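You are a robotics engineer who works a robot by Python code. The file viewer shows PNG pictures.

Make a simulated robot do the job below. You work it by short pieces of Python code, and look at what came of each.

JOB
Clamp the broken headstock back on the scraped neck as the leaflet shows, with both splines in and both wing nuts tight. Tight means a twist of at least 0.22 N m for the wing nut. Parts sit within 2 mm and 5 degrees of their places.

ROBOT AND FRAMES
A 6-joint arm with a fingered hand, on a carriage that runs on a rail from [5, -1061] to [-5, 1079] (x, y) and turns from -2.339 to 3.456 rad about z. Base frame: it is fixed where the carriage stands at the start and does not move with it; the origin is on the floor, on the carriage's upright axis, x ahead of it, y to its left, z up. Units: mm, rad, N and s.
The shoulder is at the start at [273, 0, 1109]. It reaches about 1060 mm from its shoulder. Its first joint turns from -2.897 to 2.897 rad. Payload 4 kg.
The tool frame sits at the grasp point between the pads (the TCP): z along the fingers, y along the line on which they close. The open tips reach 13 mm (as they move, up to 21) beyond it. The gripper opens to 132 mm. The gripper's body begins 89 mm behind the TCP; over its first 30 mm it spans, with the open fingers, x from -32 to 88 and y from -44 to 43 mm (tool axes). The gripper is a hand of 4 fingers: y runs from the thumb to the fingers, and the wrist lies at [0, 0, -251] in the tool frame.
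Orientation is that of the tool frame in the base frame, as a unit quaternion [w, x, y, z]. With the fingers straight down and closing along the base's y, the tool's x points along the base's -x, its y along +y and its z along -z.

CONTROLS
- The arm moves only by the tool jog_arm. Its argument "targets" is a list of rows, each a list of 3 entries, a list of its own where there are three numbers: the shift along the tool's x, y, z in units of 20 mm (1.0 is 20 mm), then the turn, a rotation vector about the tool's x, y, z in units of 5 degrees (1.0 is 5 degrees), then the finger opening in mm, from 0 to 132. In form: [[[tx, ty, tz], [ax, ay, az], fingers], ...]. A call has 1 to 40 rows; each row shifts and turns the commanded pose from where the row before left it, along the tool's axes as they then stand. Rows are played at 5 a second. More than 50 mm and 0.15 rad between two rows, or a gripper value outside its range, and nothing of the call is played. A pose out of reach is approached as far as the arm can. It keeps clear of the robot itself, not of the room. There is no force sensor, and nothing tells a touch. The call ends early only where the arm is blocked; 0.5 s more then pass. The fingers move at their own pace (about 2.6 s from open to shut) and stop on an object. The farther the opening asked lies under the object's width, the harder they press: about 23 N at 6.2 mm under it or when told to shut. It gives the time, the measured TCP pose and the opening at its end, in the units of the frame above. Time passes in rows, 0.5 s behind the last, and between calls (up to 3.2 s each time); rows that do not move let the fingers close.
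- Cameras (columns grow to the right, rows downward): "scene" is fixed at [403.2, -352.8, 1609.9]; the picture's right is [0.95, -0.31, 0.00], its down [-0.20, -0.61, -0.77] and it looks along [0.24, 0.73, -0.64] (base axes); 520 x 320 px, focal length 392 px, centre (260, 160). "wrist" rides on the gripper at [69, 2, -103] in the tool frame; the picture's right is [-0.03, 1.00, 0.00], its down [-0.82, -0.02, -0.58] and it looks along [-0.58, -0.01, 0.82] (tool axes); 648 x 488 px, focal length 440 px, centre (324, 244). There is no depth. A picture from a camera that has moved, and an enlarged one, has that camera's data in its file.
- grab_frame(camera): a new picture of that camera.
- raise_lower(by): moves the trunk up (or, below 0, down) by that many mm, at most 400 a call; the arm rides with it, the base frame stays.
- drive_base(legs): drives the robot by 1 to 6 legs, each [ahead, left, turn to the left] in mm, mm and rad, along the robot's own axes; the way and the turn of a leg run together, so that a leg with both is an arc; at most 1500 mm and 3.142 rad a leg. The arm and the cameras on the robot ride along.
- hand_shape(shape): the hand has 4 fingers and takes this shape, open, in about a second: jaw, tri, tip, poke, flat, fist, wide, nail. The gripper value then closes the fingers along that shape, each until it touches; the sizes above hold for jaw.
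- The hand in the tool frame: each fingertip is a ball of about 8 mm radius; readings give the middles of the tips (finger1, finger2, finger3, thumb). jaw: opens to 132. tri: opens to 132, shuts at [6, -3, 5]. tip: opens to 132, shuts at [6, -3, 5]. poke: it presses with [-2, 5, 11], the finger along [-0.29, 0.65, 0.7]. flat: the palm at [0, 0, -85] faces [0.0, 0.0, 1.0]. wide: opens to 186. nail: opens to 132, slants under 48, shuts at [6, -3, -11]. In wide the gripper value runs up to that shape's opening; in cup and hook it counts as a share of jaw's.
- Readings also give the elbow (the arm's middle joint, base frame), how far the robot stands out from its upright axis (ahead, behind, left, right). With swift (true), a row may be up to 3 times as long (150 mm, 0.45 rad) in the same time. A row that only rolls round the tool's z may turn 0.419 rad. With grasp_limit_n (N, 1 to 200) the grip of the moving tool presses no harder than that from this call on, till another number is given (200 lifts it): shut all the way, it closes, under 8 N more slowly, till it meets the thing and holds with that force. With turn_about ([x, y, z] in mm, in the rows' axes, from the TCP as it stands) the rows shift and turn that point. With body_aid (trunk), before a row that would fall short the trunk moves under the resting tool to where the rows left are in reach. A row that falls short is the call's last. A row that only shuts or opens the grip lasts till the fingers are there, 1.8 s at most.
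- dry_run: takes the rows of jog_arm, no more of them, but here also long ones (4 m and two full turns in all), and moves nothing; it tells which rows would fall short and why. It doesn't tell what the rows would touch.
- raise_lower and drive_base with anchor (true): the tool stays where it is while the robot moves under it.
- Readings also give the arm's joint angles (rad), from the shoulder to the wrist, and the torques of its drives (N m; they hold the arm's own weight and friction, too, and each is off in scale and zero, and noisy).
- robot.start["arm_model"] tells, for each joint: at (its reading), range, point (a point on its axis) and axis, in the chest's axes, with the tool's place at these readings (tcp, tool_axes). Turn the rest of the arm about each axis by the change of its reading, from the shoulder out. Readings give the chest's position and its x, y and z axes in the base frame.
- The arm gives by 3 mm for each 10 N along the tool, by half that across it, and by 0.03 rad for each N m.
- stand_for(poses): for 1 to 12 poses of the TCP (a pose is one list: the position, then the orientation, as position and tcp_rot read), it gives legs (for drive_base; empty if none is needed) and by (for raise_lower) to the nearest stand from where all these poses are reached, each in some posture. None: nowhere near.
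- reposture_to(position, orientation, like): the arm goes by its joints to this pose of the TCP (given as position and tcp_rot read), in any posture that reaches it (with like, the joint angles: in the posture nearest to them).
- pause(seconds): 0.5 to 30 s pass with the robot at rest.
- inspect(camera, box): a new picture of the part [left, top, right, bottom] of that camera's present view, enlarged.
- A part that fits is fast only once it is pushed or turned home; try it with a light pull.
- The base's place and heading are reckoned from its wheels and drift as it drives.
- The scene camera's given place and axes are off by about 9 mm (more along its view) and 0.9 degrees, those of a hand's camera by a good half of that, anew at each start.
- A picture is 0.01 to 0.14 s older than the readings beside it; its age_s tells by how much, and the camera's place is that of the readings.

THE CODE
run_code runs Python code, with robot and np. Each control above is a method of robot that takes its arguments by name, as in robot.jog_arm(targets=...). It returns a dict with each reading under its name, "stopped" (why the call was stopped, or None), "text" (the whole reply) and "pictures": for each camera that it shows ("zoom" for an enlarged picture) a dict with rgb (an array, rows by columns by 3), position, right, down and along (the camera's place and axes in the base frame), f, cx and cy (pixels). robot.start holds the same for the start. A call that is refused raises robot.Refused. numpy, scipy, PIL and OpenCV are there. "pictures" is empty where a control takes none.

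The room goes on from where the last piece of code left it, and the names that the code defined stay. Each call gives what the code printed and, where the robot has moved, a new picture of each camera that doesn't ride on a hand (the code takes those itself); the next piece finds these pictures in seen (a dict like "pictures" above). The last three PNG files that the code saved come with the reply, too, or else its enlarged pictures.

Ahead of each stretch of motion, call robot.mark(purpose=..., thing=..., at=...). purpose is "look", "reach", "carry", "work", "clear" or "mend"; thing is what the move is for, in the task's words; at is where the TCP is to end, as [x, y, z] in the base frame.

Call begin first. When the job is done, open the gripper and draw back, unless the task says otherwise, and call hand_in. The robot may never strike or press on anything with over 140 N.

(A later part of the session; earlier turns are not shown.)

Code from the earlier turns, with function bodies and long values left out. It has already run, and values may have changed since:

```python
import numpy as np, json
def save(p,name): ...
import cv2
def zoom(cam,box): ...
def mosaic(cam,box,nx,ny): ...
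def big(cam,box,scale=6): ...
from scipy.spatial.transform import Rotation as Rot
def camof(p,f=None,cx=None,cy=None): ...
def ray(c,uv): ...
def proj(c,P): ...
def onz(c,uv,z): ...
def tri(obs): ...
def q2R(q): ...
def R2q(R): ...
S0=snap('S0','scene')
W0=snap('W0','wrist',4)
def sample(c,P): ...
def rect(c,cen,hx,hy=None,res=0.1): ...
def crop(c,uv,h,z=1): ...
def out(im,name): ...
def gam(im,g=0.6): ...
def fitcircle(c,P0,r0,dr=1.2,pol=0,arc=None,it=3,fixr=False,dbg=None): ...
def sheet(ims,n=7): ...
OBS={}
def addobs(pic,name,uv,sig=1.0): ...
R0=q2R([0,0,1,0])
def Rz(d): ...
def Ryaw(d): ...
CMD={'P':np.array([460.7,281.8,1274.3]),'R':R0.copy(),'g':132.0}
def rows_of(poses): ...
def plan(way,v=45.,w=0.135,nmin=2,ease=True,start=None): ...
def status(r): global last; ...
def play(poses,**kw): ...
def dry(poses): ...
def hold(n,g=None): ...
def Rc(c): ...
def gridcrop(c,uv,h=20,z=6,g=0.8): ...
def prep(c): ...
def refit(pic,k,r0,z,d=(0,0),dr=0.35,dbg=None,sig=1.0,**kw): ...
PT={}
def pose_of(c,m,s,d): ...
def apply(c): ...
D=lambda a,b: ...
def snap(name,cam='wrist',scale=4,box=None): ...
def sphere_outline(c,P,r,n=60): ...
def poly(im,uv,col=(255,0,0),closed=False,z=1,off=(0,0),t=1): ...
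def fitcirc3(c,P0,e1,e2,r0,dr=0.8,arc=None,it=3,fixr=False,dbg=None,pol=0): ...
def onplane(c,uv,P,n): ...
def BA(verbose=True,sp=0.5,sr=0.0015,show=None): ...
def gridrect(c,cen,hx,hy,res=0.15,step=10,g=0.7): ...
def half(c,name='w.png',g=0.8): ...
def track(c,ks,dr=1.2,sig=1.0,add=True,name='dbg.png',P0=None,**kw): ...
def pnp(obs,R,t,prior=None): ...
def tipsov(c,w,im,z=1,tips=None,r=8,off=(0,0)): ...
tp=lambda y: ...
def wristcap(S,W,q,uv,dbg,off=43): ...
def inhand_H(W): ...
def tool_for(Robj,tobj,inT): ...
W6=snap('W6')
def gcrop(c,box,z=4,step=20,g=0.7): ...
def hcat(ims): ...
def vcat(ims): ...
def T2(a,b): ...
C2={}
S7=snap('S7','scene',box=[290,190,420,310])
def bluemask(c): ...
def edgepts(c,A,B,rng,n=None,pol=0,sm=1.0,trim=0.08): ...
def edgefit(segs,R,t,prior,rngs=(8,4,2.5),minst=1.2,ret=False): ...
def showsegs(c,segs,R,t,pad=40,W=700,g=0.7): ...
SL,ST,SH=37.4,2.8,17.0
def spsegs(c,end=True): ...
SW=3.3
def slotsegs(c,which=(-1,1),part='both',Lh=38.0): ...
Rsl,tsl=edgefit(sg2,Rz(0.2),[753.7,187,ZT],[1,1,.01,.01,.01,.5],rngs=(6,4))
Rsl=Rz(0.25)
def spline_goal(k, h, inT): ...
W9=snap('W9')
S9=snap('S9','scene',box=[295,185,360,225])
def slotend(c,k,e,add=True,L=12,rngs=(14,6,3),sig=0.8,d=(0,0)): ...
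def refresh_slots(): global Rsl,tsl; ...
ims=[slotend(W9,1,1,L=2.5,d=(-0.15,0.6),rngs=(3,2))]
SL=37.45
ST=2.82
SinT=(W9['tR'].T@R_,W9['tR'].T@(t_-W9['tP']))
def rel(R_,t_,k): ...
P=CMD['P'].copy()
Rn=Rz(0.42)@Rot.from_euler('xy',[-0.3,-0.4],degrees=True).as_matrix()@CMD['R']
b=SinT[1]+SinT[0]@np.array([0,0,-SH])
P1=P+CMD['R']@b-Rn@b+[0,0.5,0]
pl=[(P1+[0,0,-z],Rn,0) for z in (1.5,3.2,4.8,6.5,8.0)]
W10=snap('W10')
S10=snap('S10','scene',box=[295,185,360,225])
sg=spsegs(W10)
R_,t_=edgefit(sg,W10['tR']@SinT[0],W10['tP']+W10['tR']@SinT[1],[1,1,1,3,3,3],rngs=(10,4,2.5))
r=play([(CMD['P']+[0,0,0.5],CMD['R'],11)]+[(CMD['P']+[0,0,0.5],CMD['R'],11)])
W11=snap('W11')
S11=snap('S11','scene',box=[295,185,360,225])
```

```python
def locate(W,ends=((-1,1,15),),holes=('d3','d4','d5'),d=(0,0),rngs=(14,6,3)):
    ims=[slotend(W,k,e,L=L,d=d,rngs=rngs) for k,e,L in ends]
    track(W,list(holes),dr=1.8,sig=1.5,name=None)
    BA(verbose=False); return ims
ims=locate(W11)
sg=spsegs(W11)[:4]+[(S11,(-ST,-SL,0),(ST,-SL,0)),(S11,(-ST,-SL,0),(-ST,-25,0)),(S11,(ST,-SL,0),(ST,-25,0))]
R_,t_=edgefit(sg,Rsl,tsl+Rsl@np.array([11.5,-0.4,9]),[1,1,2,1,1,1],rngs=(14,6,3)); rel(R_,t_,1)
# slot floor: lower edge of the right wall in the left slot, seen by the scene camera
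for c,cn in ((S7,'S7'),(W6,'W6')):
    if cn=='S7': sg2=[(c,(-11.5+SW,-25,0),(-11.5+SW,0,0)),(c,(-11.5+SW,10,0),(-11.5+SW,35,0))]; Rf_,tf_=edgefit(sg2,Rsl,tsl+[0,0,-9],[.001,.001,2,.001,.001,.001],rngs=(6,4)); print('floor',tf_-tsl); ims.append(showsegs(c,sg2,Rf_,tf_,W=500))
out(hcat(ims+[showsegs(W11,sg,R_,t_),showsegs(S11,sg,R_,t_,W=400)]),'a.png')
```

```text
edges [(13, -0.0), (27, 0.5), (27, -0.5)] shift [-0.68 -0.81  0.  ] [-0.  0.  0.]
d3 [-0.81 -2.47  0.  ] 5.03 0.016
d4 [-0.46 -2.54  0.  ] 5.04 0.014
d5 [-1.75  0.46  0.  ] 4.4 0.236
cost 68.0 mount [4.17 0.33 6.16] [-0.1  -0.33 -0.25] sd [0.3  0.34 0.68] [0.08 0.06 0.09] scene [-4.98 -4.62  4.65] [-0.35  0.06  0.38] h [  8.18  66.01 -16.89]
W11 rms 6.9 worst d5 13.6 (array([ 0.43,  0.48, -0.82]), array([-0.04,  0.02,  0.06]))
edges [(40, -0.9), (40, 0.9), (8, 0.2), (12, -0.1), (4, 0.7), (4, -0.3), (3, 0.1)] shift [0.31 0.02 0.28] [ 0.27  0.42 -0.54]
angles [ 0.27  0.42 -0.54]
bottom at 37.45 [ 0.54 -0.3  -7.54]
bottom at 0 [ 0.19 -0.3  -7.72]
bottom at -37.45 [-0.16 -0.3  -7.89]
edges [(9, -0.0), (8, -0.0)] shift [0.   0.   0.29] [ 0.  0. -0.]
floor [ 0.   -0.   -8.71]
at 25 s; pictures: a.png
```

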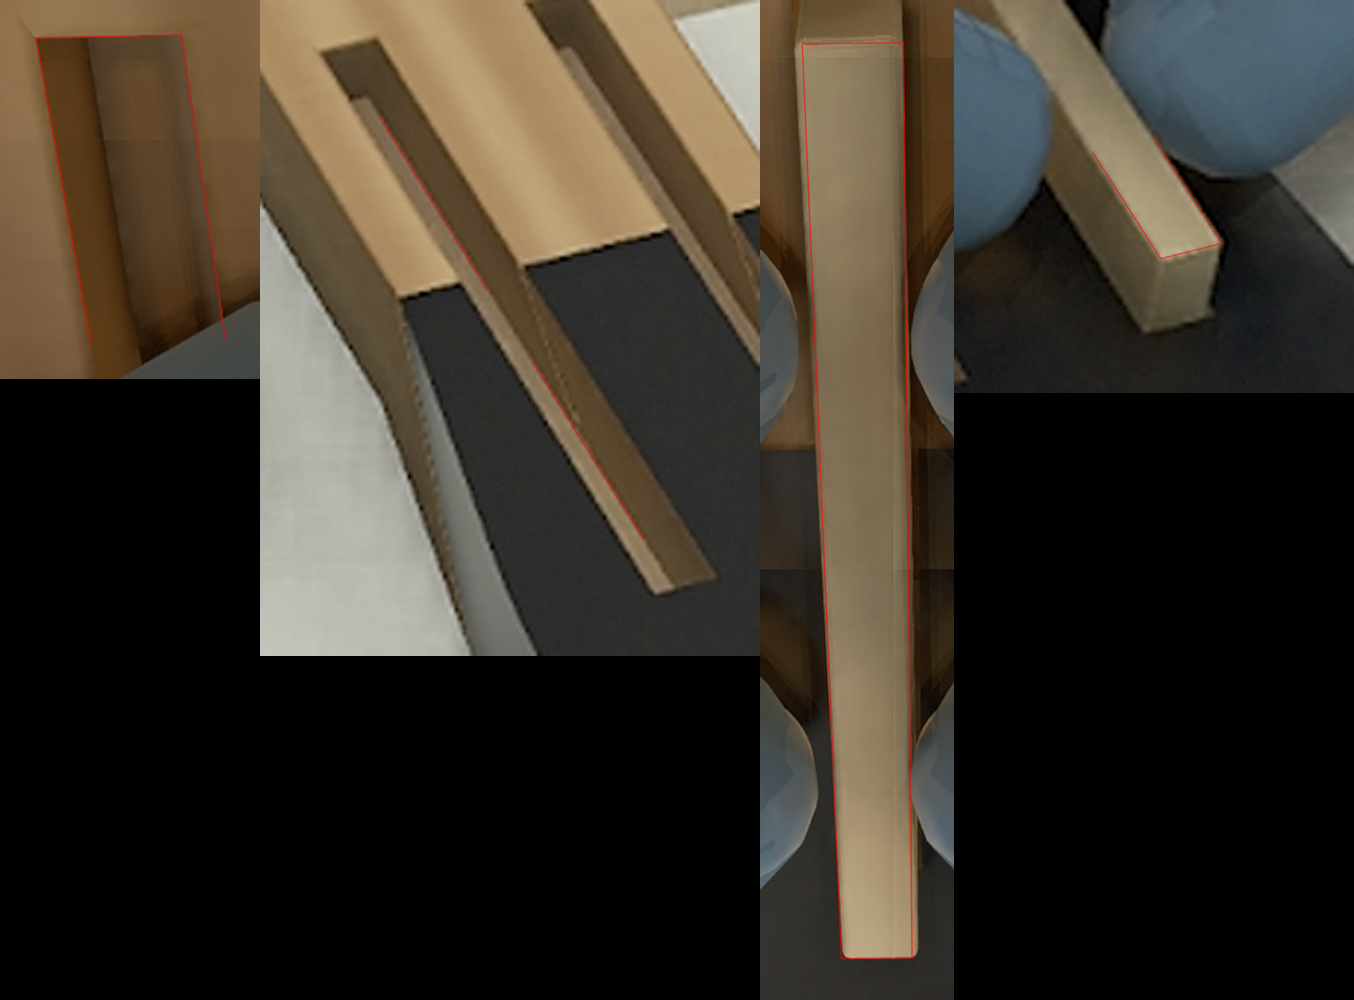

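```python
del OBS[('W11','d5')]; BA(verbose=False); refresh_slots()
top2=(C2['nL']+C2['nR']+C2['fL']+C2['fR'])/4; ey=(C2['fL']+C2['fR']-C2['nL']-C2['nR']); ey/=np.linalg.norm(ey)
ex=np.cross(ey,[0,0,1.]); ex/=np.linalg.norm(ex); Rs2=np.stack([ex,ey,np.cross(ex,ey)],1)
Rs2,ts2=edgefit(spsegs(S0)[:4]+[(S0,(-ST,-SL,-SH),(ST,-SL,-SH)),(W0,(-ST,-SL,0),(-ST,0,0)),(W0,(ST,-SL,0),(ST,0,0)),(W0,(-ST,-SL,0),(ST,-SL,0))],Rs2,top2,[1,1,1,1,.3,1],rngs=(4,3))
print(Rot.from_matrix(Rs2).as_euler('xyz',degrees=True),ts2)
Rg2=Rs2@Ryaw(-90); G2=ts2+Rs2[:,2]*1.5
P=CMD['P'].copy()
robot.mark(purpose='clear',thing='spline',at=(P+[0,0,50]).tolist())
pl=plan([(P+[0,0,30],None,11),(P+[-4,2,54],Ryaw(-90),14),([690,245,1020],None,22),([615,500,1000],Rg2,22),(G2+Rs2[:,2]*38,Rg2,22)],v=[18,22,40,46,30])
dry(pl)
play(pl[:4]) if False else None
robot.mark(purpose='reach',thing='spline',at=G2.tolist())
r=play(pl)
W12=snap('W12'); half(W12); print(W12['TP']-CMD['P'])
S12=snap('S12','scene',box=[295,185,360,225])
sg=spsegs(W12)+spsegs(S0)[:4]
R_,t_=edgefit(sg,Rs2,ts2,[1,1,1,1,1,1],rngs=(14,6,3)); print(Rot.from_matrix(R_).as_euler('xyz',degrees=True),t_,W12['tR'].T@(t_-W12['tP']),Rot.from_matrix(W12['tR'].T@R_@Ryaw(-90)).as_rotvec(degrees=True))
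out(hcat([showsegs(W12,sg,R_,t_),gam(cv2.resize(S12['rgb'],None,fx=2,fy=2,interpolation=cv2.INTER_CUBIC))]),'a.png')
```

```text
cost 27.3 mount [4.1  0.32 6.17] [-0.11 -0.29 -0.24] sd [0.3  0.34 0.68] [0.08 0.06 0.09] scene [-4.87 -4.7   4.57] [-0.35  0.06  0.39] h [  8.15  66.02 -16.82]
W11 rms 0.18 worst d4 0.3 (array([ 0.38,  0.45, -0.82]), array([ 0.04, -0.  , -0.01]))
edges [(11, -0.3), (11, -0.0), (4, -0.1), (14, -0.0), (14, 0.2), (4, 0.1), (11, -0.3), (11, -0.0), (4, -0.0), (14, -0.0), (14, 0.1), (4, -0.0)] shift [-0.08 -0.13  0.  ] [ 0.   -0.   -0.02]
slots [ 0.   -0.    0.41] [753.91 187.12 938.02]
edges [(10, 0.0), (10, 0.3), (4, 0.1), (4, -0.0), (4, -0.1), (13, -0.2), (12, 0.3), (4, 0.2)] shift [-0.02  0.07 -0.06] [-0.01 -0.05  0.14]
[-11.88  -0.02 -10.05] [597.37 580.54 907.17]
17 every row is in reach
fingertips at the last pose, as now bent (base frame): [[612.0, 603.0, 938.0], [606.0, 568.0, 944.0], [583.0, 572.0, 944.0], [590.0, 607.0, 937.0]]
t=28.9 stop=None P=[598.5 586.1 945.8] dP=[-0.27 -2.45 -0.03] dR=[-0.    0.14  0.17] w=23.9 q=[-1.087, 0.948, 0.0, 1.089, -0.063, 1.306, 1.283]
[ 0.87 -1.52  0.81]
edges [(40, -0.7), (40, 0.4), (7, 0.2), (9, 0.0), (7, -0.1), (5, 2.2), (6, -1.0), (1, -1.5), (1, -0.5), (3, 0.6), (4, 1.6)] shift [ 1.09 -0.06  0.5 ] [ 0.41 -0.8   0.29]
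[-11.48  -0.75  -9.61] [598.45 580.39 907.68] [ 1.47  0.09 39.51] [-0.96  0.46 -0.05]
at 29 s; pictures: scene, w.png, a.png
```

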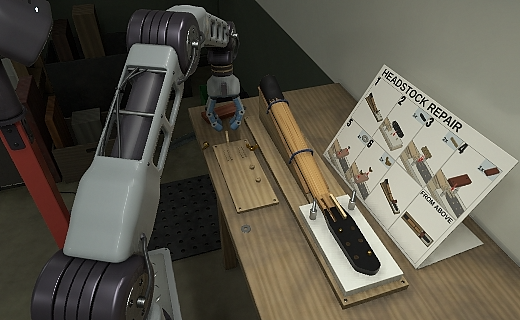

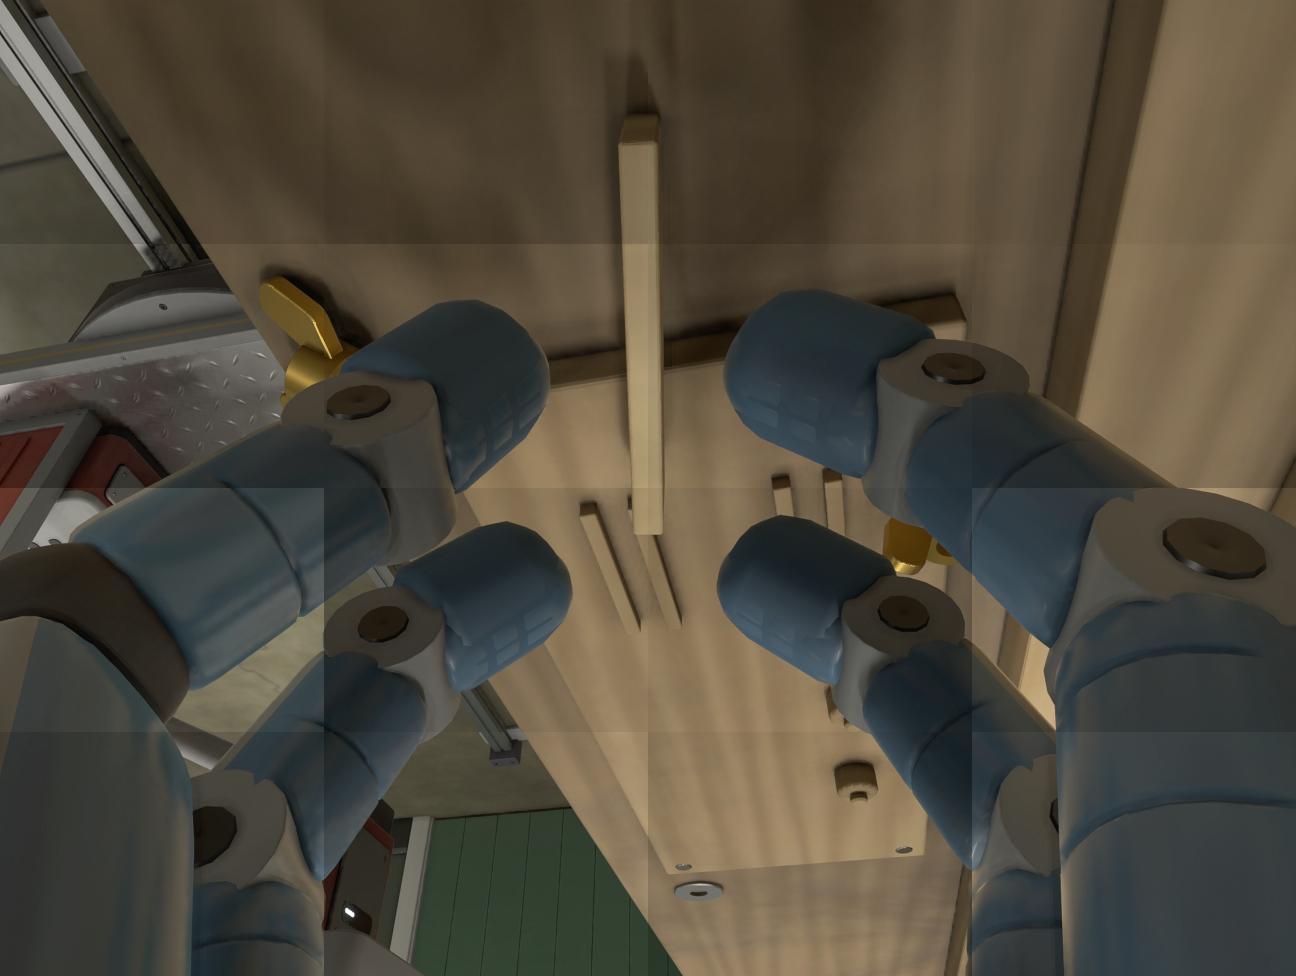

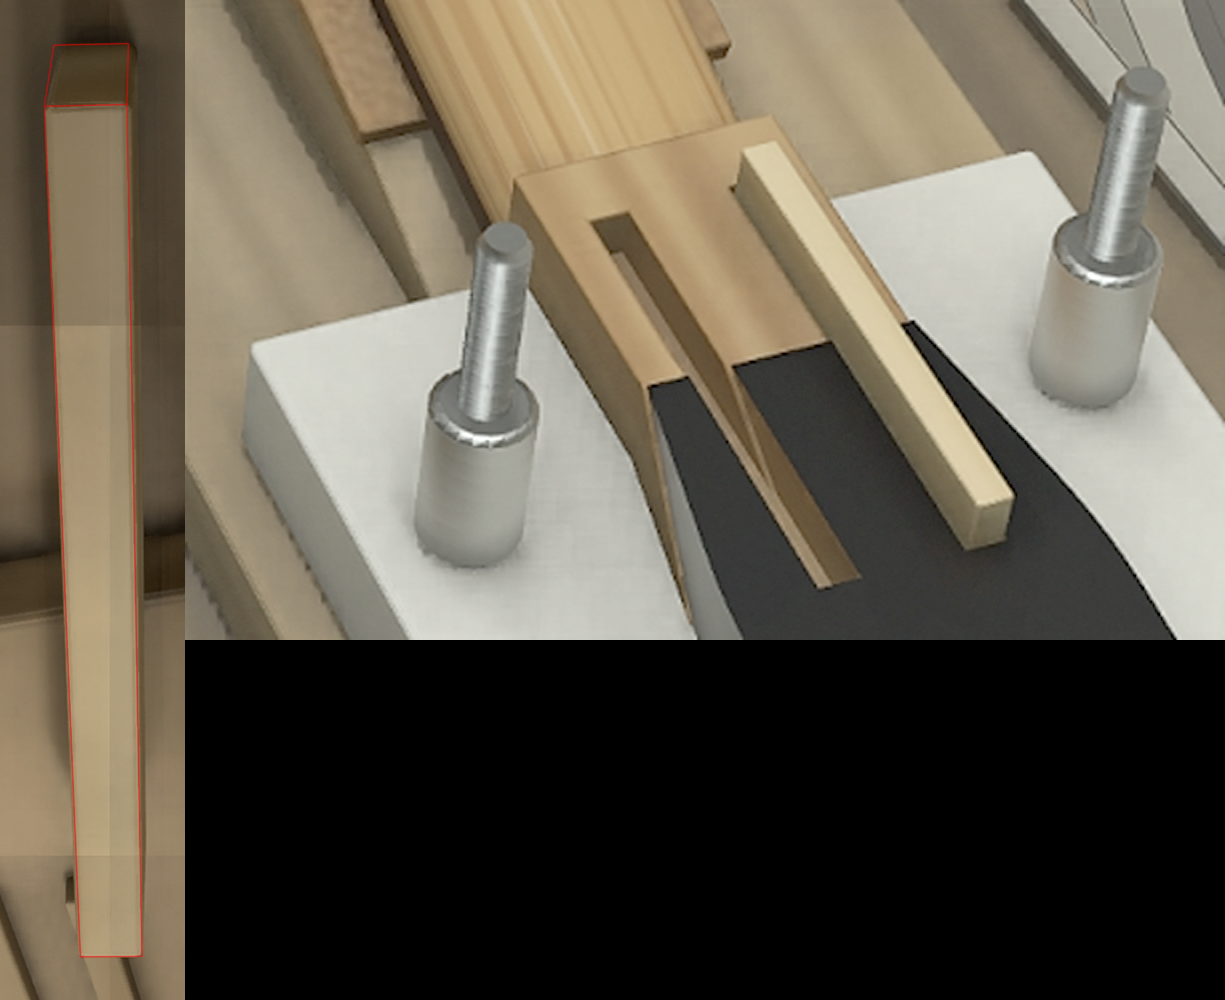

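```python
Rs2,ts2=R_,t_
Pg=CMD['P']+W12['tR']@np.array([1.0,0.2,36.5])
r=play(plan([(Pg,None,16)],v=12))
r=play(hold(1,0),grasp_limit_n=10)
W13=snap('W13'); half(W13); print(W13['TP']-CMD['P'],W13['tips'])
sg=spsegs(W13)
R_,t_=edgefit(sg,W13['tR']@(Rs2@Ryaw(-90)).T@Rs2,W13['tP']+W13['tR']@np.array([0.4,-1,1.5]),[2,2,2,3,4,3],rngs=(20,8,4,2.5)); SinT2=(W13['tR'].T@R_,W13['tR'].T@(t_-W13['tP'])); print(Rot.from_matrix(R_).as_euler('xyz',degrees=True),t_,SinT2[1])
out(showsegs(W13,sg,R_,t_),'a.png')
```

```text
t=30.3 stop=None P=[597.6 582.3 907.9] dP=[-0.13  0.24 -2.01] dR=[-0.    0.14  0.17] w=15.2 q=[-1.086, 0.97, 0.0, 1.143, -0.065, 1.227, 1.286]
t=31.4 stop=None P=[597.4 582.3 907.5] dP=[-0.33  0.24 -2.41] dR=[-0.    0.14  0.17] w=2.2 q=[-1.086, 0.97, 0.0, 1.145, -0.065, 1.225, 1.286]
[-0.12 -1.14  0.1 ] [[ 18.    9.4   4.7]
 [-17.9   8.8   4.6]
 [-17.4  -7.7   5. ]
 [ 17.8  -7.5   5.4]]
edges [(25, -0.1), (25, 0.1), (8, -0.2), (12, -0.0), (10, 0.0), (3, -0.3), (4, -0.0)] shift [ 0.85  0.29 -0.41] [ 0.82  2.55 -0.3 ]
[-11.12   2.6  -10.56] [597.51 581.22 908.  ] [ 0.69 -0.15  1.91]
at 31 s; pictures: scene, w.png, a.png
```

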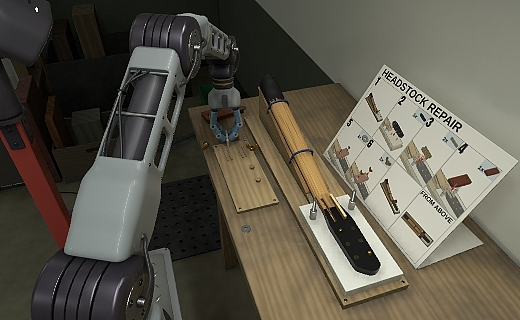

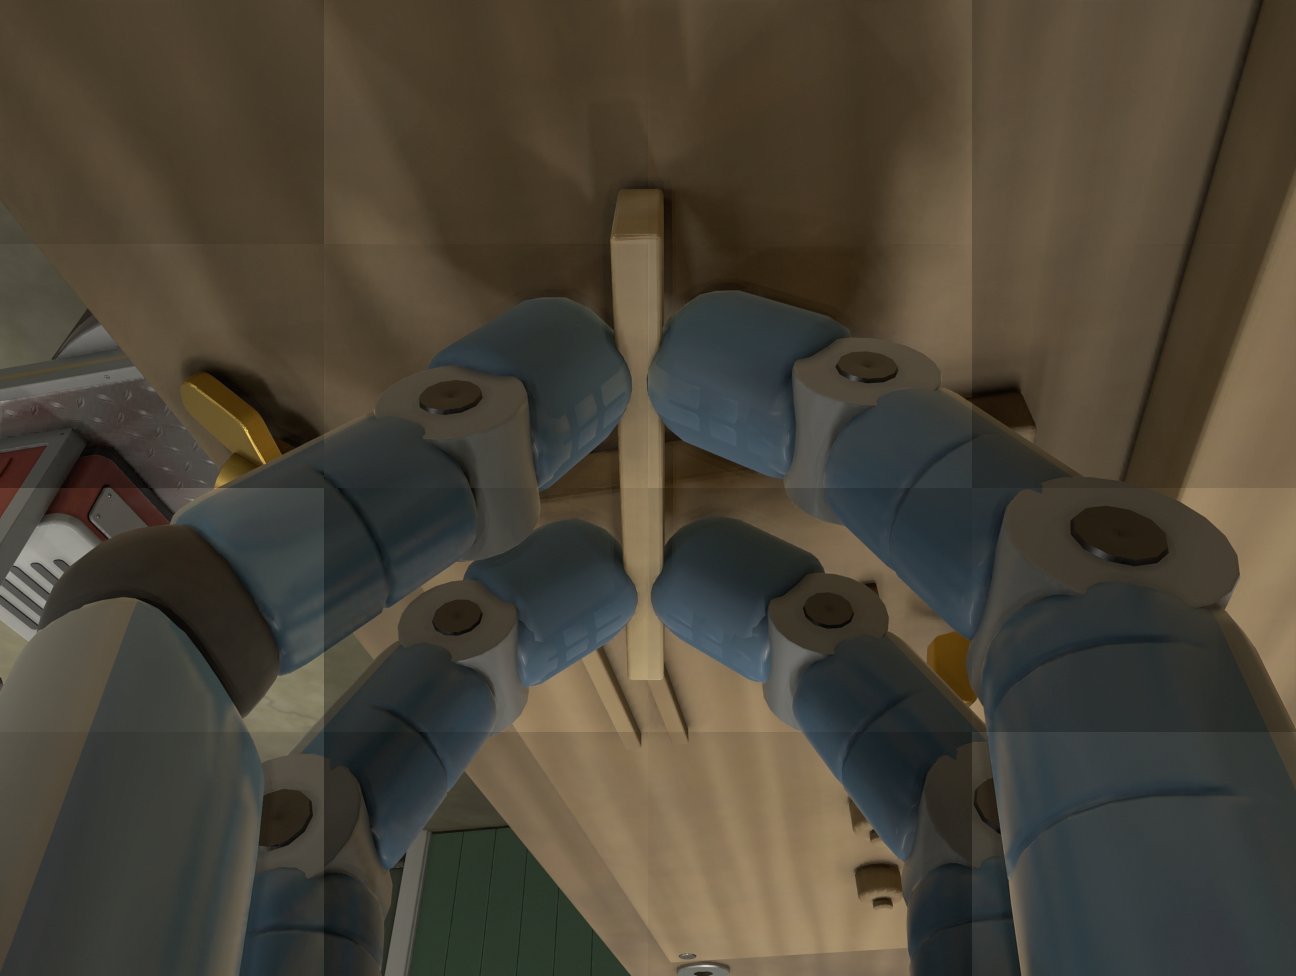

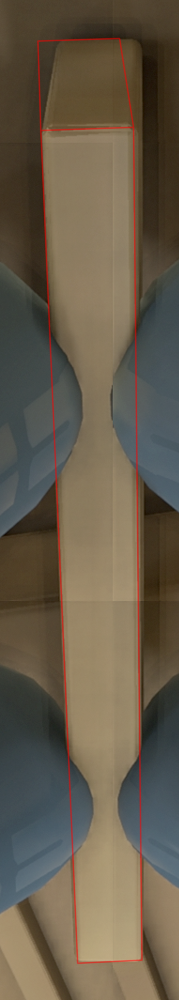

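```python
def fit_spline(W,inT,extra=(),roll=0,rngs=(8,4,2.5),prior=[1,1,1,2,3,2]):
    sg=spsegs(W)+list(extra)
    R_,t_=edgefit(sg,W['tR']@inT[0]@Rot.from_euler('y',roll,degrees=True).as_matrix(),W['tP']+W['tR']@inT[1],prior,rngs=rngs,minst=0.8)
    T=(W['tR'].T@R_,W['tR'].T@(t_-W['tP'])); print('world',Rot.from_matrix(R_).as_euler('xyz',degrees=True),t_,'in tool',T[1],Rot.from_matrix(Ryaw(-90)@T[0]).as_euler('xyz',degrees=True))
    return T,R_,t_,showsegs(W,sg,R_,t_)
SinT2,R_,t_,im1=fit_spline(W13,SinT2,roll=-5.5)
robot.mark(purpose='carry',thing='spline',at=[742.4,187,953])
r=play(plan([(CMD['P']+[0,0,16],None,None)],v=8))
W14=snap('W14')
SinT2,R_,t_,im2=fit_spline(W14,SinT2,rngs=(14,6,3))
out(hcat([im1,im2]),'a.png')
```

```text
edges [(25, -0.2), (25, 0.1), (8, 0.0), (12, -0.1), (10, -0.1), (12, -0.1), (9, 0.4)] shift [-0.   -0.03 -0.05] [-0.02  0.69 -0.02]
world [-11.14  -2.12  -9.65] [597.51 581.18 907.95] in tool [ 0.67 -0.15  1.96] [ 0.8  -2.26 -0.37]
t=32.6 stop=None P=[596.9 581.3 925.1] dP=[-0.83 -0.76 -0.81] dR=[0.08 0.04 0.1 ] w=2.3 q=[-1.084, 0.951, 0.0, 1.138, -0.065, 1.251, 1.283]
edges [(25, -0.0), (22, -0.3), (8, 0.0), (12, 0.0), (10, -0.1), (11, -0.2), (10, 2.3)] shift [0.14 0.02 0.24] [-0.18  1.03 -0.24]
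world [-11.17  -1.17 -10.1 ] [598.1  581.33 925.68] in tool [ 0.68 -0.01  1.72] [ 0.62 -1.22 -0.59]
at 33 s; pictures: scene, a.png
```

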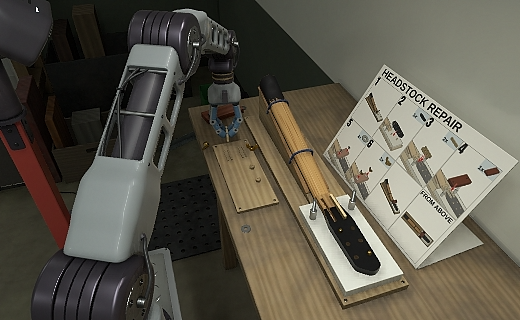

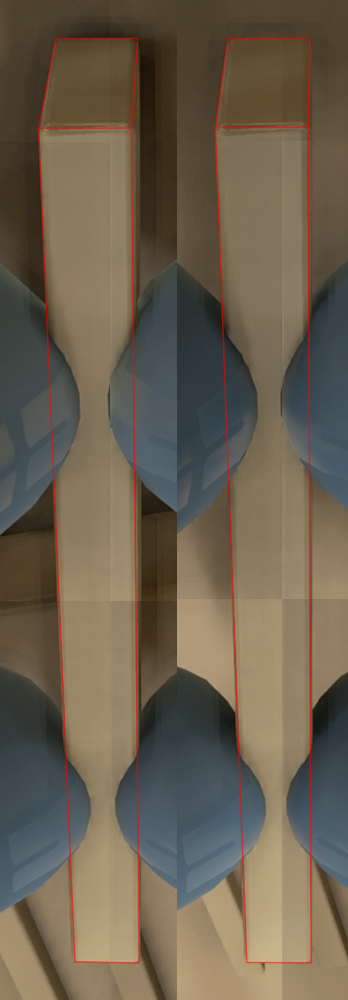

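```python
Pf,Rf=spline_goal(-1,4.0,SinT2); print(Pf,Rot.from_matrix(Rf@R0.T).as_euler('xyz',degrees=True))
Pf=Pf-[0.2,-0.2,0.6]
P=CMD['P'].copy()
pl=plan([(P+[4,-15,40],None,None),([625,450,1005],None,None),([705,240,1020],Rf,None),(Pf+[-4,4,52],Rf,None),(Pf+[0,0,30],Rf,None),(Pf,Rf,None)],v=[22,42,44,30,20,14])
r=play(pl)
W15=snap('W15'); half(W15); print(W15['TP']-CMD['P'])
S15=snap('S15','scene',box=[295,185,360,225])
SinT2,R_,t_,im=fit_spline(W15,SinT2,rngs=(10,4,2.5))
out(hcat([im,gam(cv2.resize(S15['rgb'],None,fx=2,fy=2,interpolation=cv2.INTER_CUBIC))]),'a.png')
```

```text
[742.47 186.38 960.75] [ -1.23  -0.61 -88.99]
t=36.4 stop=None P=[742.2 185.6 960.2] dP=[-0.07 -0.98  0.05] dR=[-0.27 -0.01  0.14] w=2.3 q=[-0.379, 0.483, 0.0, 1.936, -0.005, 0.747, 0.361]
[ 0.23  0.34 -0.63]
edges [(29, -0.5), (25, 0.5), (8, -0.0), (12, -0.2), (10, 0.2), (12, -0.5), (11, 1.7)] shift [0.06 0.18 0.4 ] [ 0.34 -0.07 -0.11]
world [0.34 0.04 0.69] [742.49 187.76 958.19] in tool [0.85 0.04 1.32] [ 0.96 -1.29 -0.71]
at 36 s; pictures: scene, w.png, a.png
```

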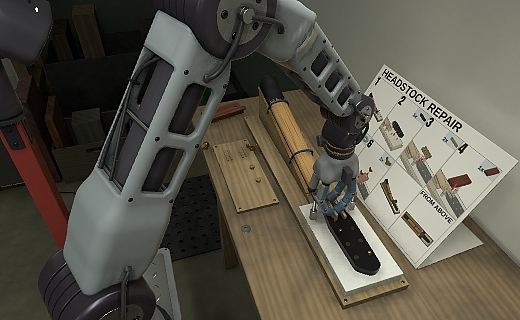

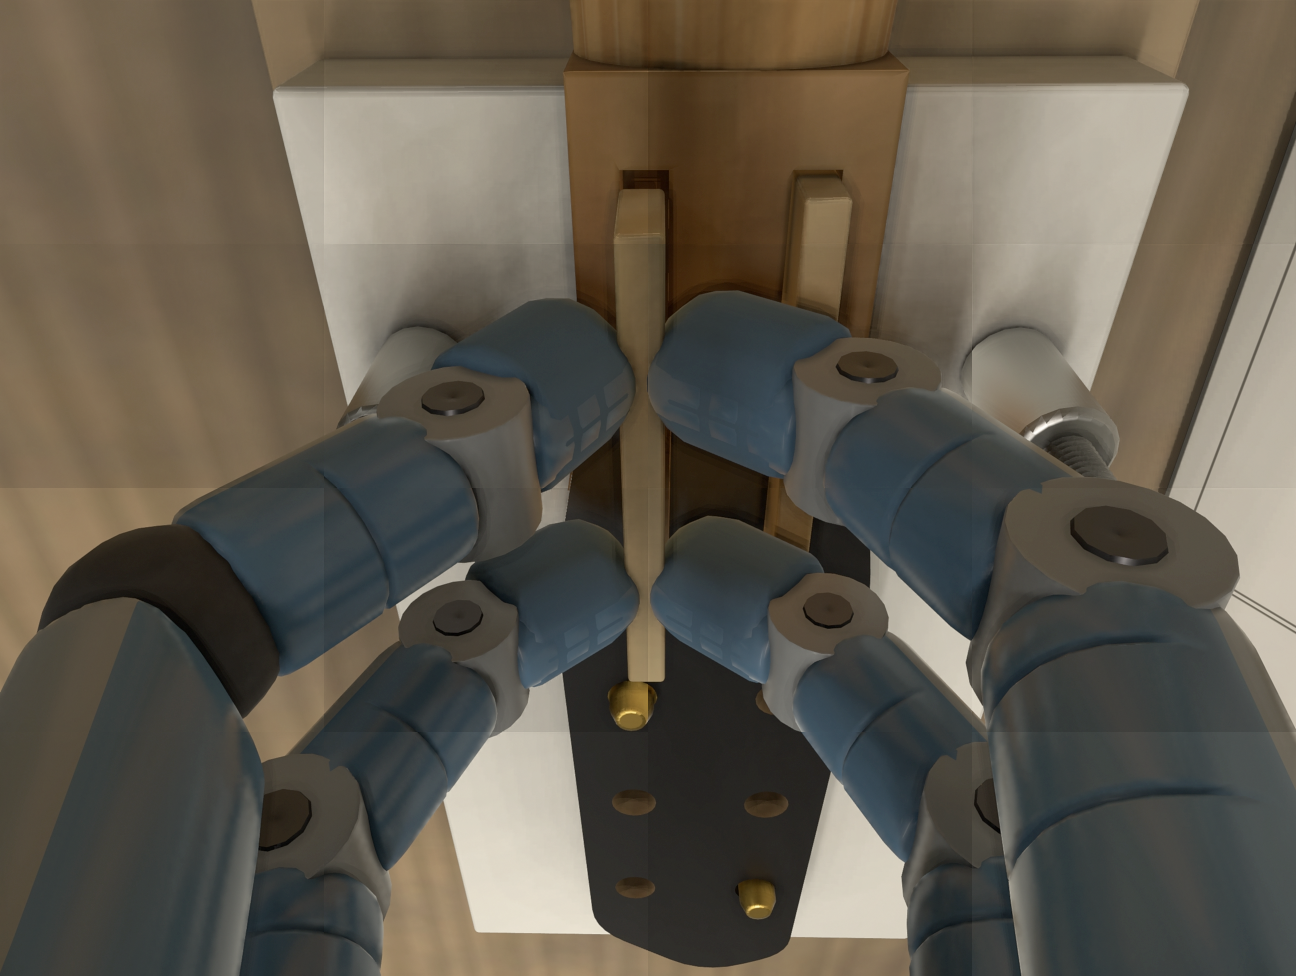

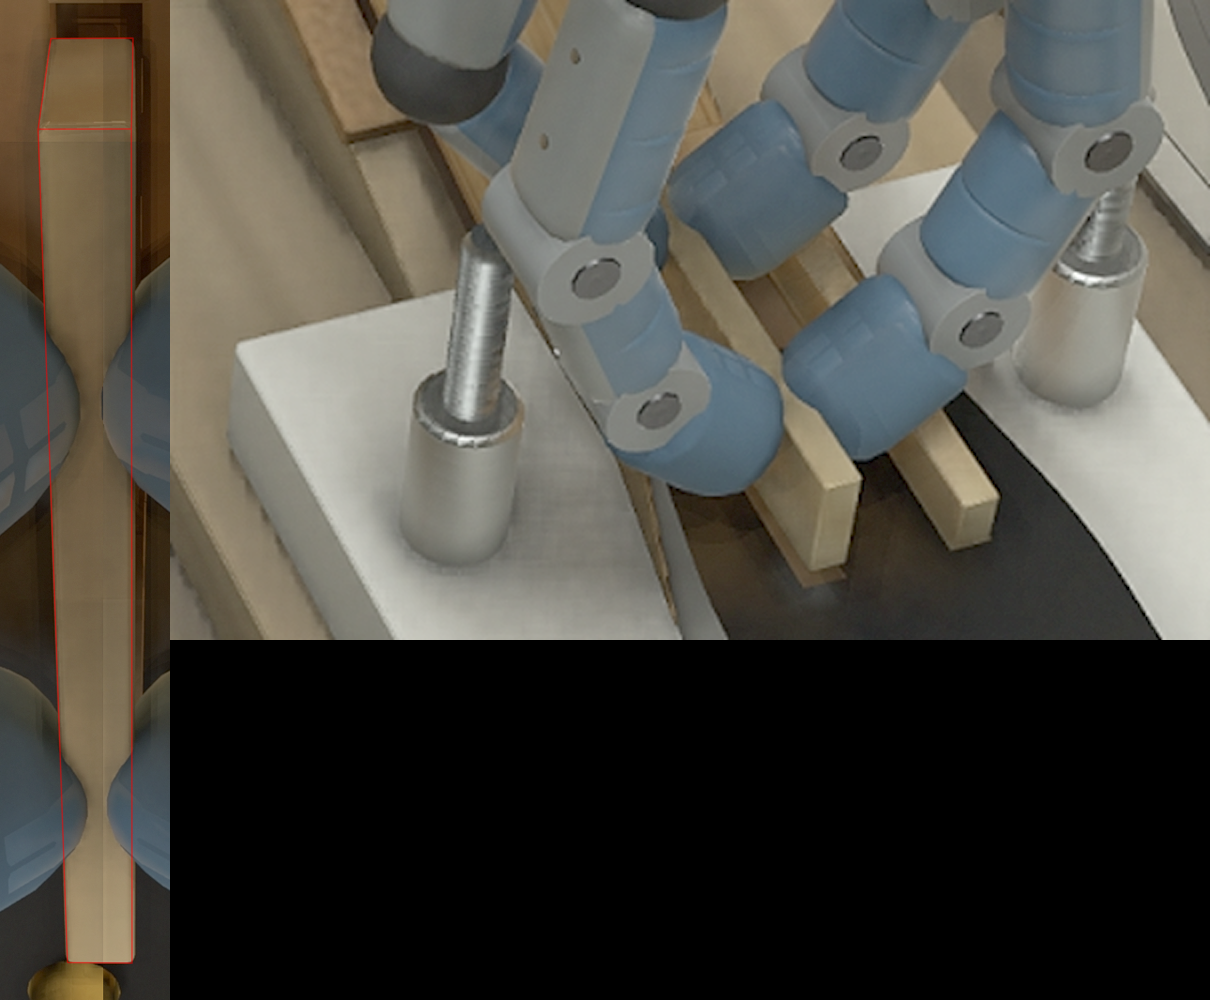

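```python
def rough(W,obs):
    """hand-picked (half-size) pixels for a first pose"""
    for k,uv in obs.items(): addobs(W['name'],k,np.array(uv)*W['f']/880.45,2.0)
    BA(verbose=False)
rough(W15,{'d3':(633.5,801.7),'d4':(765.7,804.3),'d5':(634.7,887),'slLn':(645,170.3)})
ims=locate(W15,ends=((-1,1,2.2),),rngs=(4,2.5)); refresh_slots()
ex_=[spsegs(S15)[2]]+spsegs(S15)[4:]+[(S15,(-ST,-SL,0),(-ST,-27,0))]
SinT2,R_,t_,im=fit_spline(W15,SinT2,extra=ex_,rngs=(6,4,2.5)); rel(R_,t_,-1)
out(hcat(ims+[im,showsegs(S15,ex_,R_,t_)]),'a.png')
```

```text
cost 34.6 mount [4.11 0.26 6.18] [-0.11 -0.29 -0.27] sd [0.3  0.34 0.68] [0.08 0.06 0.09] scene [-4.48 -4.82  4.43] [-0.34  0.08  0.41] h [  8.18  66.01 -16.84]
W15 rms 0.63 worst d5 0.8 (array([-0.04, -0.86,  1.32]), array([-0.09, -0.  ,  0.01]))
edges [(6, -0.1), (4, 0.6), (4, -0.1)] shift [-0.02  0.03  0.  ] [-0. -0. -0.]
d3 [ 0.14 -0.19  0.  ] 5.0 0.015
d4 [ 0.18 -0.12  0.  ] 4.99 0.013
d5 [ 0.05 -0.3   0.  ] 5.0 0.02
cost 34.8 mount [4.09 0.29 6.17] [-0.11 -0.29 -0.26] sd [0.3  0.34 0.68] [0.08 0.06 0.09] scene [-4.57 -4.8   4.43] [-0.35  0.07  0.4 ] h [  8.15  66.02 -16.81]
W15 rms 0.59 worst d4 0.8 (array([-0.01, -0.57,  1.34]), array([-0.09, -0.01, -0.05]))
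edges [(11, -0.3), (11, -0.0), (4, -0.1), (14, 0.0), (14, 0.2), (4, 0.0), (11, -0.3), (11, -0.0), (4, 0.0), (14, 0.0), (14, 0.0), (4, 0.0)] shift [-0.    0.11  0.  ] [ 0. -0.  0.]
slots [ 0.   -0.    0.42] [753.9  187.24 937.79]
edges [(29, -0.4), (26, 0.6), (8, 0.0), (12, -0.1), (10, -0.1), (12, -0.4), (9, 1.7), (4, 0.2), (4, -1.0), (4, 0.1), (5, -0.7), (5, -0.2), (4, -1.0)] shift [-0.02 -0.06 -0.15] [-0.11  0.12  0.01]
world [0.13 0.16 0.65] [742.47 187.14 959.38] in tool [0.8  0.03 1.47] [ 0.85 -1.17 -0.69]
angles [0.13 0.16 0.23]
bottom at 37.45 [-0.13  0.02  4.68]
bottom at 0 [0.02 0.02 4.59]
bottom at -37.45 [0.17 0.02 4.5 ]
at 36 s; pictures: a.png
```

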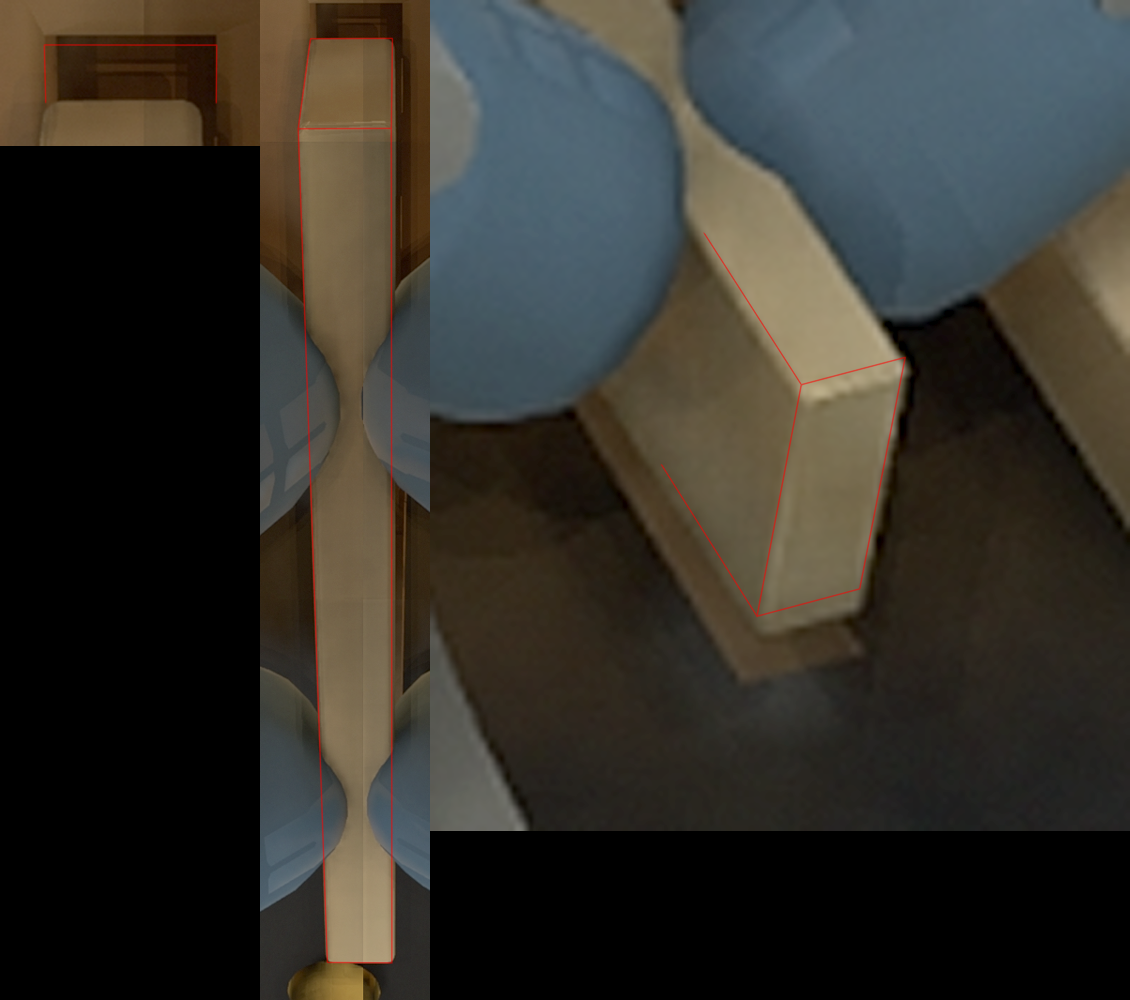

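```python
uv,sg_=OBS[('W15','slLn')]; addobs('W15','slLn',uv+[0,-3.8],0.8); BA(verbose=False); refresh_slots()
SinT2,R_,t_,im=fit_spline(W15,SinT2,extra=ex_,rngs=(6,4,2.5)); rel(R_,t_,-1)
e=Rsl.T@(t_+R_@np.array([0,0,-SH])-tsl)-[-11.5,0,0]
P1=CMD['P']+np.array([-e[0],-e[1]+0.1,0]); Rn=Rz(-0.15)@CMD['R']
pl=[(P1+[0,0,-z],Rn,0) for z in (1.5,3.2,4.8,6.4,7.8)]
r=play(pl); print(r['joint torques'])
W16=snap('W16',box=[162,0,486,488]); print(W16['TP']-CMD['P'])
S16=snap('S16','scene',box=[295,185,360,225])
T,R_,t_,im=fit_spline(W16,SinT2); rel(R_,t_,-1)
out(hcat([gam(crop(W16,(1280-648,410),130,2)),gam(cv2.resize(S16['rgb'],None,fx=2,fy=2,interpolation=cv2.INTER_CUBIC))]),'a.png')
```

```text
cost 34.2 mount [4.09 0.28 6.18] [-0.11 -0.29 -0.27] sd [0.3  0.34 0.68] [0.08 0.06 0.09] scene [-4.5  -4.81  4.46] [-0.35  0.07  0.41] h [  8.16  66.01 -16.82]
W15 rms 0.48 worst d4 0.6 (array([-0.01, -0.8 ,  1.23]), array([-0.08, -0.01, -0.05]))
edges [(11, -0.3), (11, -0.0), (4, -0.1), (14, 0.0), (14, 0.3), (4, 0.1), (11, -0.3), (11, -0.0), (4, -0.0), (14, 0.0), (14, 0.0), (4, -0.0)] shift [0.01 0.05 0.  ] [ 0.   -0.    0.01]
slots [ 0.   -0.    0.42] [753.92 187.29 937.8 ]
edges [(29, -0.4), (26, 0.7), (8, 0.2), (12, -0.1), (10, 0.0), (12, -0.4), (9, 1.7), (2, 1.6), (4, -0.9), (2, 1.6), (5, -0.2), (5, 0.3), (4, -0.8)] shift [-0.    0.01  0.  ] [ 0.01  0.05 -0.01]
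world [0.15 0.21 0.64] [742.47 186.91 959.27] in tool [0.81 0.03 1.46] [ 0.86 -1.12 -0.71]
angles [0.15 0.21 0.21]
bottom at 37.45 [-0.15 -0.25  4.57]
bottom at 0 [-0.01 -0.25  4.48]
bottom at -37.45 [ 0.13 -0.25  4.38]
t=37.8 stop=None P=[742.2 187.8 951.5] dP=[-0.08  0.88 -0.85] dR=[-0.27 -0.01  0.29] w=2.3 q=[-0.38, 0.497, 0.0, 1.941, -0.005, 0.728, 0.363]
[-0.73, -21.45, -0.33, -6.42, 0.03, 0.0, 0.06]
[-0.96  0.23 -1.28]
edges [(28, -0.7), (26, 0.4), (8, -0.1), (12, -0.2), (2, 0.4), (12, 0.1), (9, -0.1)] shift [ 0.01  0.01 -0.  ] [-0.06 -1.18  0.08]
world [ 0.13 -1.05  0.66] [741.31 187.95 949.59] in tool [0.82 0.04 1.46] [ 0.8  -2.29 -0.64]
angles [ 0.13 -1.05  0.24]
bottom at 37.45 [-0.95  0.79 -5.12]
bottom at 0 [-0.79  0.79 -5.2 ]
bottom at -37.45 [-0.63  0.79 -5.29]
at 38 s; pictures: scene, a.png
```

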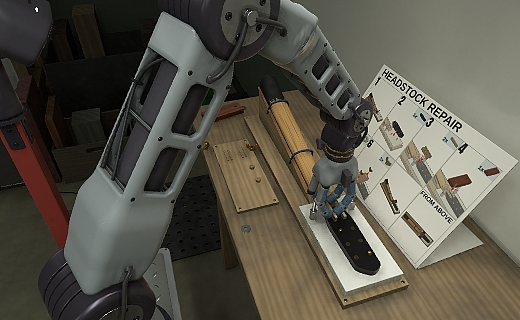

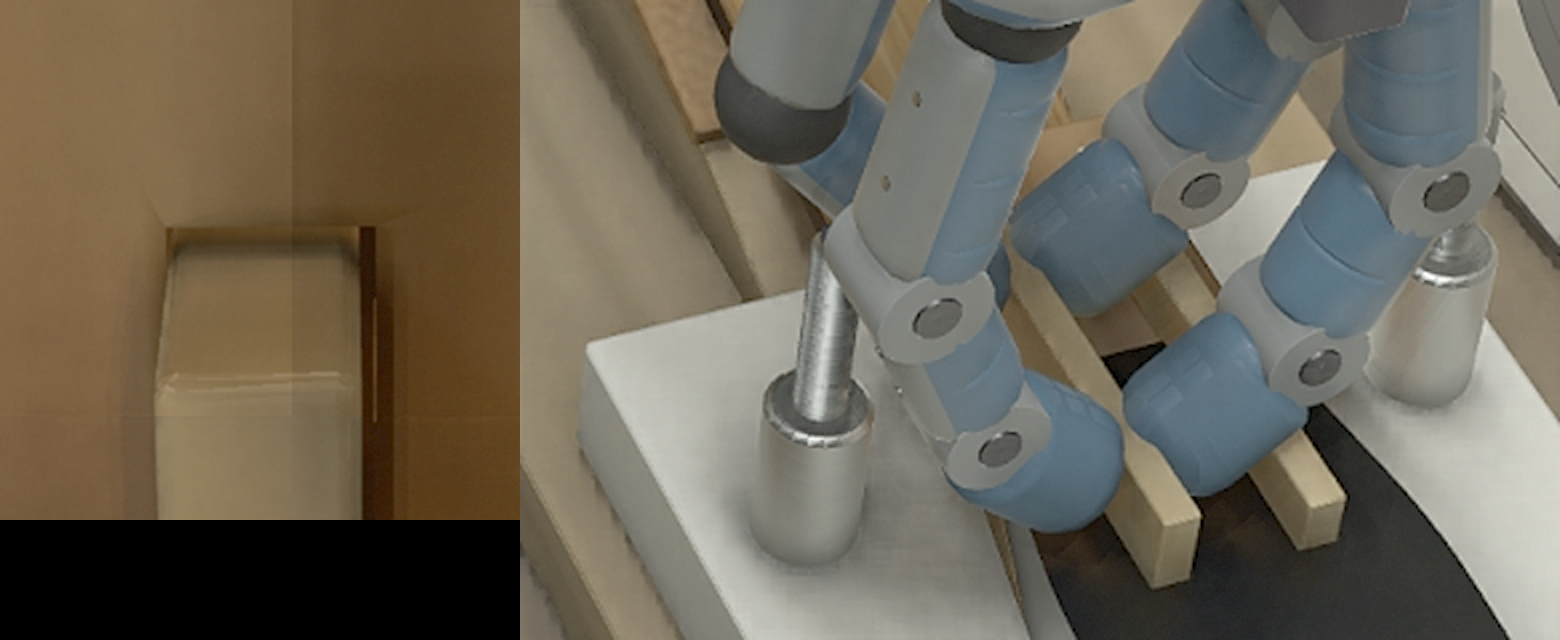

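```python
r=play([(CMD['P']+[0,0,1.0],CMD['R'],9)]*2)
S17=snap('S17','scene',box=[295,185,360,225])
SC=snap('SC','scene',box=[195,92,260,132])
for z in (900,903,906,909):
    a,b=onz(S0,(150+120,199+240),z),onz(S0,(366+120,131+240),z); print(z,a,b,np.linalg.norm(a-b))
out(vcat([gam(cv2.resize(S17['rgb'],None,fx=2,fy=2,interpolation=cv2.INTER_CUBIC)),gcrop(S0,(190,310,600,540),3)]),'a.png')
```

```text
t=39.1 stop=None P=[741.7 187.4 952.6] dP=[-0.58  0.48 -0.75] dR=[-0.27 -0.01  0.29] w=7.9 q=[-0.38, 0.496, 0.0, 1.941, -0.005, 0.731, 0.363]
900 [570.26 719.59 900.  ] [668.   742.39 900.  ] 100.35776034293492
903 [569.54 715.06 903.  ] [666.86 737.77 903.  ] 99.93630069060629
906 [568.82 710.54 906.  ] [665.73 733.15 906.  ] 99.5148410382774
909 [568.1  706.01 909.  ] [664.6  728.53 909.  ] 99.09338138594893
at 39 s; pictures: scene, a.png
```

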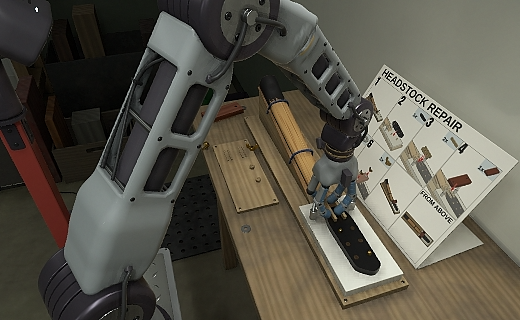

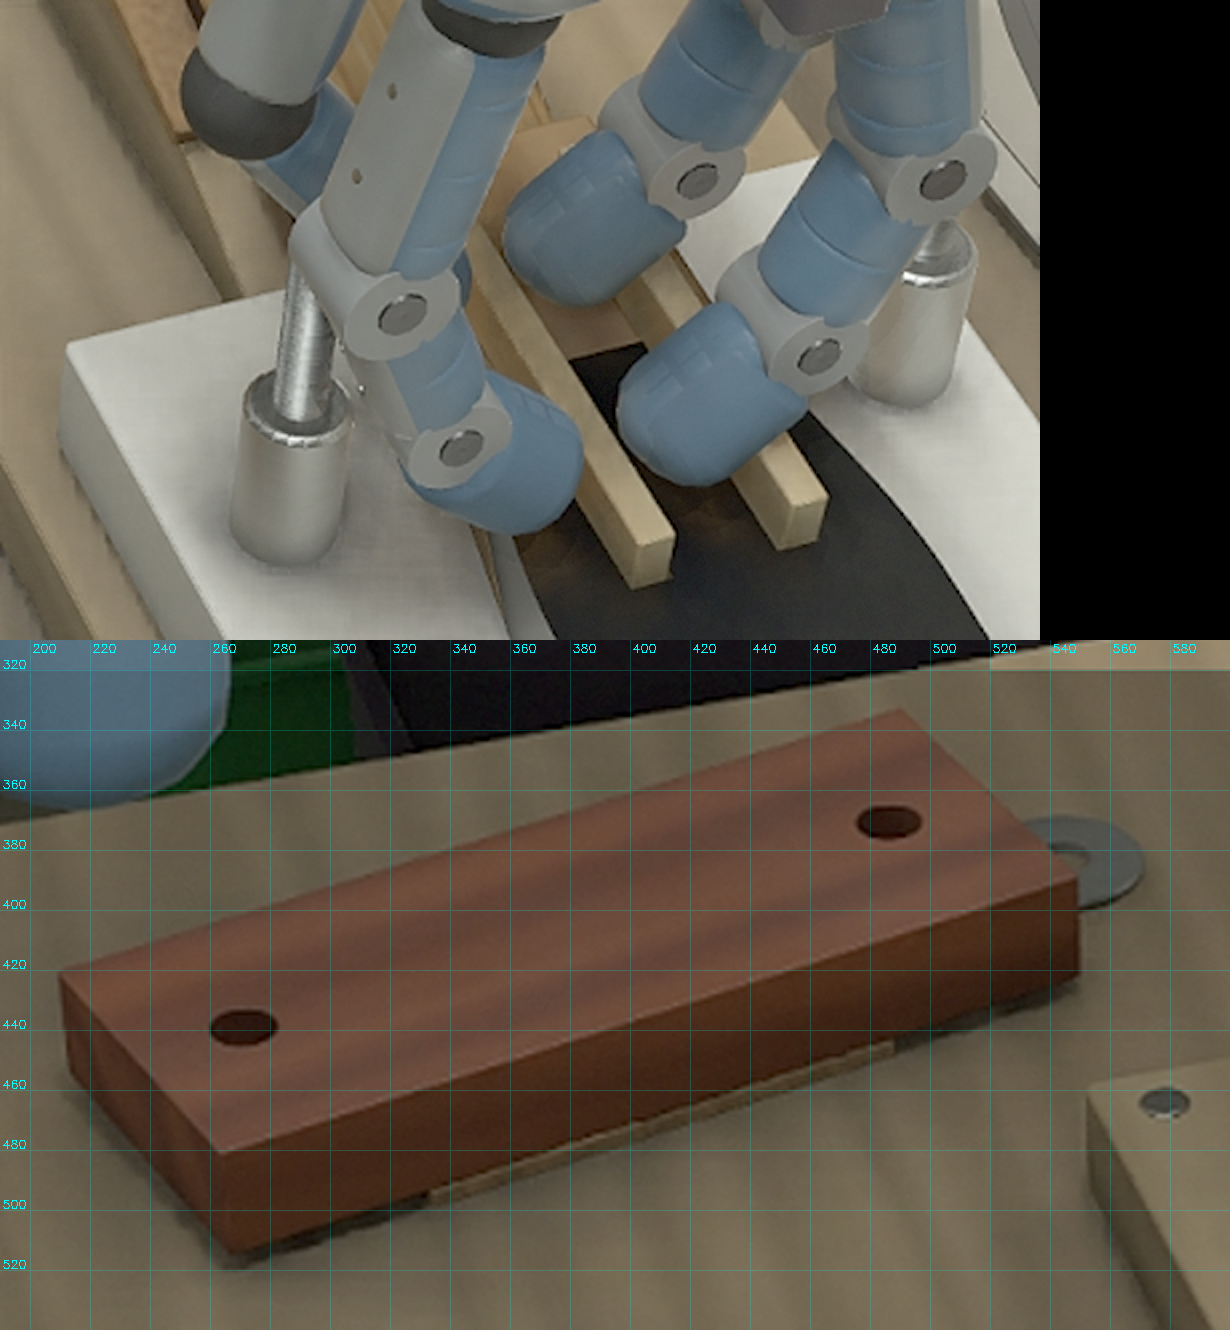

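```python
ZB=PT['washA'][2]-2; print('table',ZB,PT['washA'])
zc=901.5
cc=[onz(S0,uv,zc) for uv in ((209,421),(491,332.5),(549.5,388.5),(263,481))]; print(np.array(cc),[round(np.linalg.norm(cc[i]-cc[(i+1)%4]),1) for i in range(4)])
hA,hB=onz(S0,(271.3,439),zc),onz(S0,(486.3,370.7),zc); cen=(hA+hB)/2; ac=np.degrees(np.arctan2(*(hB-hA)[[1,0]])); print(hA,hB,np.linalg.norm(hA-hB),cen,ac)
print('side',onplane(S0,(265,514),cc[3],np.array([-np.sin(np.radians(ac)),np.cos(np.radians(ac)),0])),onplane(S0,(334,499),cc[3],np.array([-np.sin(np.radians(ac)),np.cos(np.radians(ac)),0])),onplane(S0,(488,447.5),cc[3],np.array([-np.sin(np.radians(ac)),np.cos(np.radians(ac)),0])))
wB=onz(S0,(543,384),ZB+2); print('washB',wB)
poses=[list(cen)+R2q(Ryaw(ac)),list(cen+[0,0,110])+R2q(Ryaw(ac)),list(wB)+R2q(Ryaw(0)),list(wB+[0,0,100])+R2q(Ryaw(0)),list(PT['washA'])+R2q(Ryaw(0)),[704,187,975]+R2q(Ryaw(0))]
print(robot.stand_for(poses=[[float(x) for x in p] for p in poses])['text'])
```

```text
table 881.7114703483285 [554.87 235.56 883.71]
[[548.81 738.11 901.5 ]
 [677.49 768.99 901.5 ]
 [689.14 718.86 901.5 ]
 [560.81 688.41 901.5 ]] [np.float64(132.3), np.float64(51.5), np.float64(131.9), np.float64(51.1)]
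[570.41 717.16 901.5 ] [667.61 740.27 901.5 ] 99.91198204998035 [619.01 728.72 901.5 ] 13.372310307373606
side [560.23 688.27 885.64] [590.16 695.39 881.98] [659.9  711.97 882.39]
washB [694.72 749.99 883.71]
legs: [[-1.8, 369.5, 0.0]]
by: 0.0
at 39 s; pictures: scene
```

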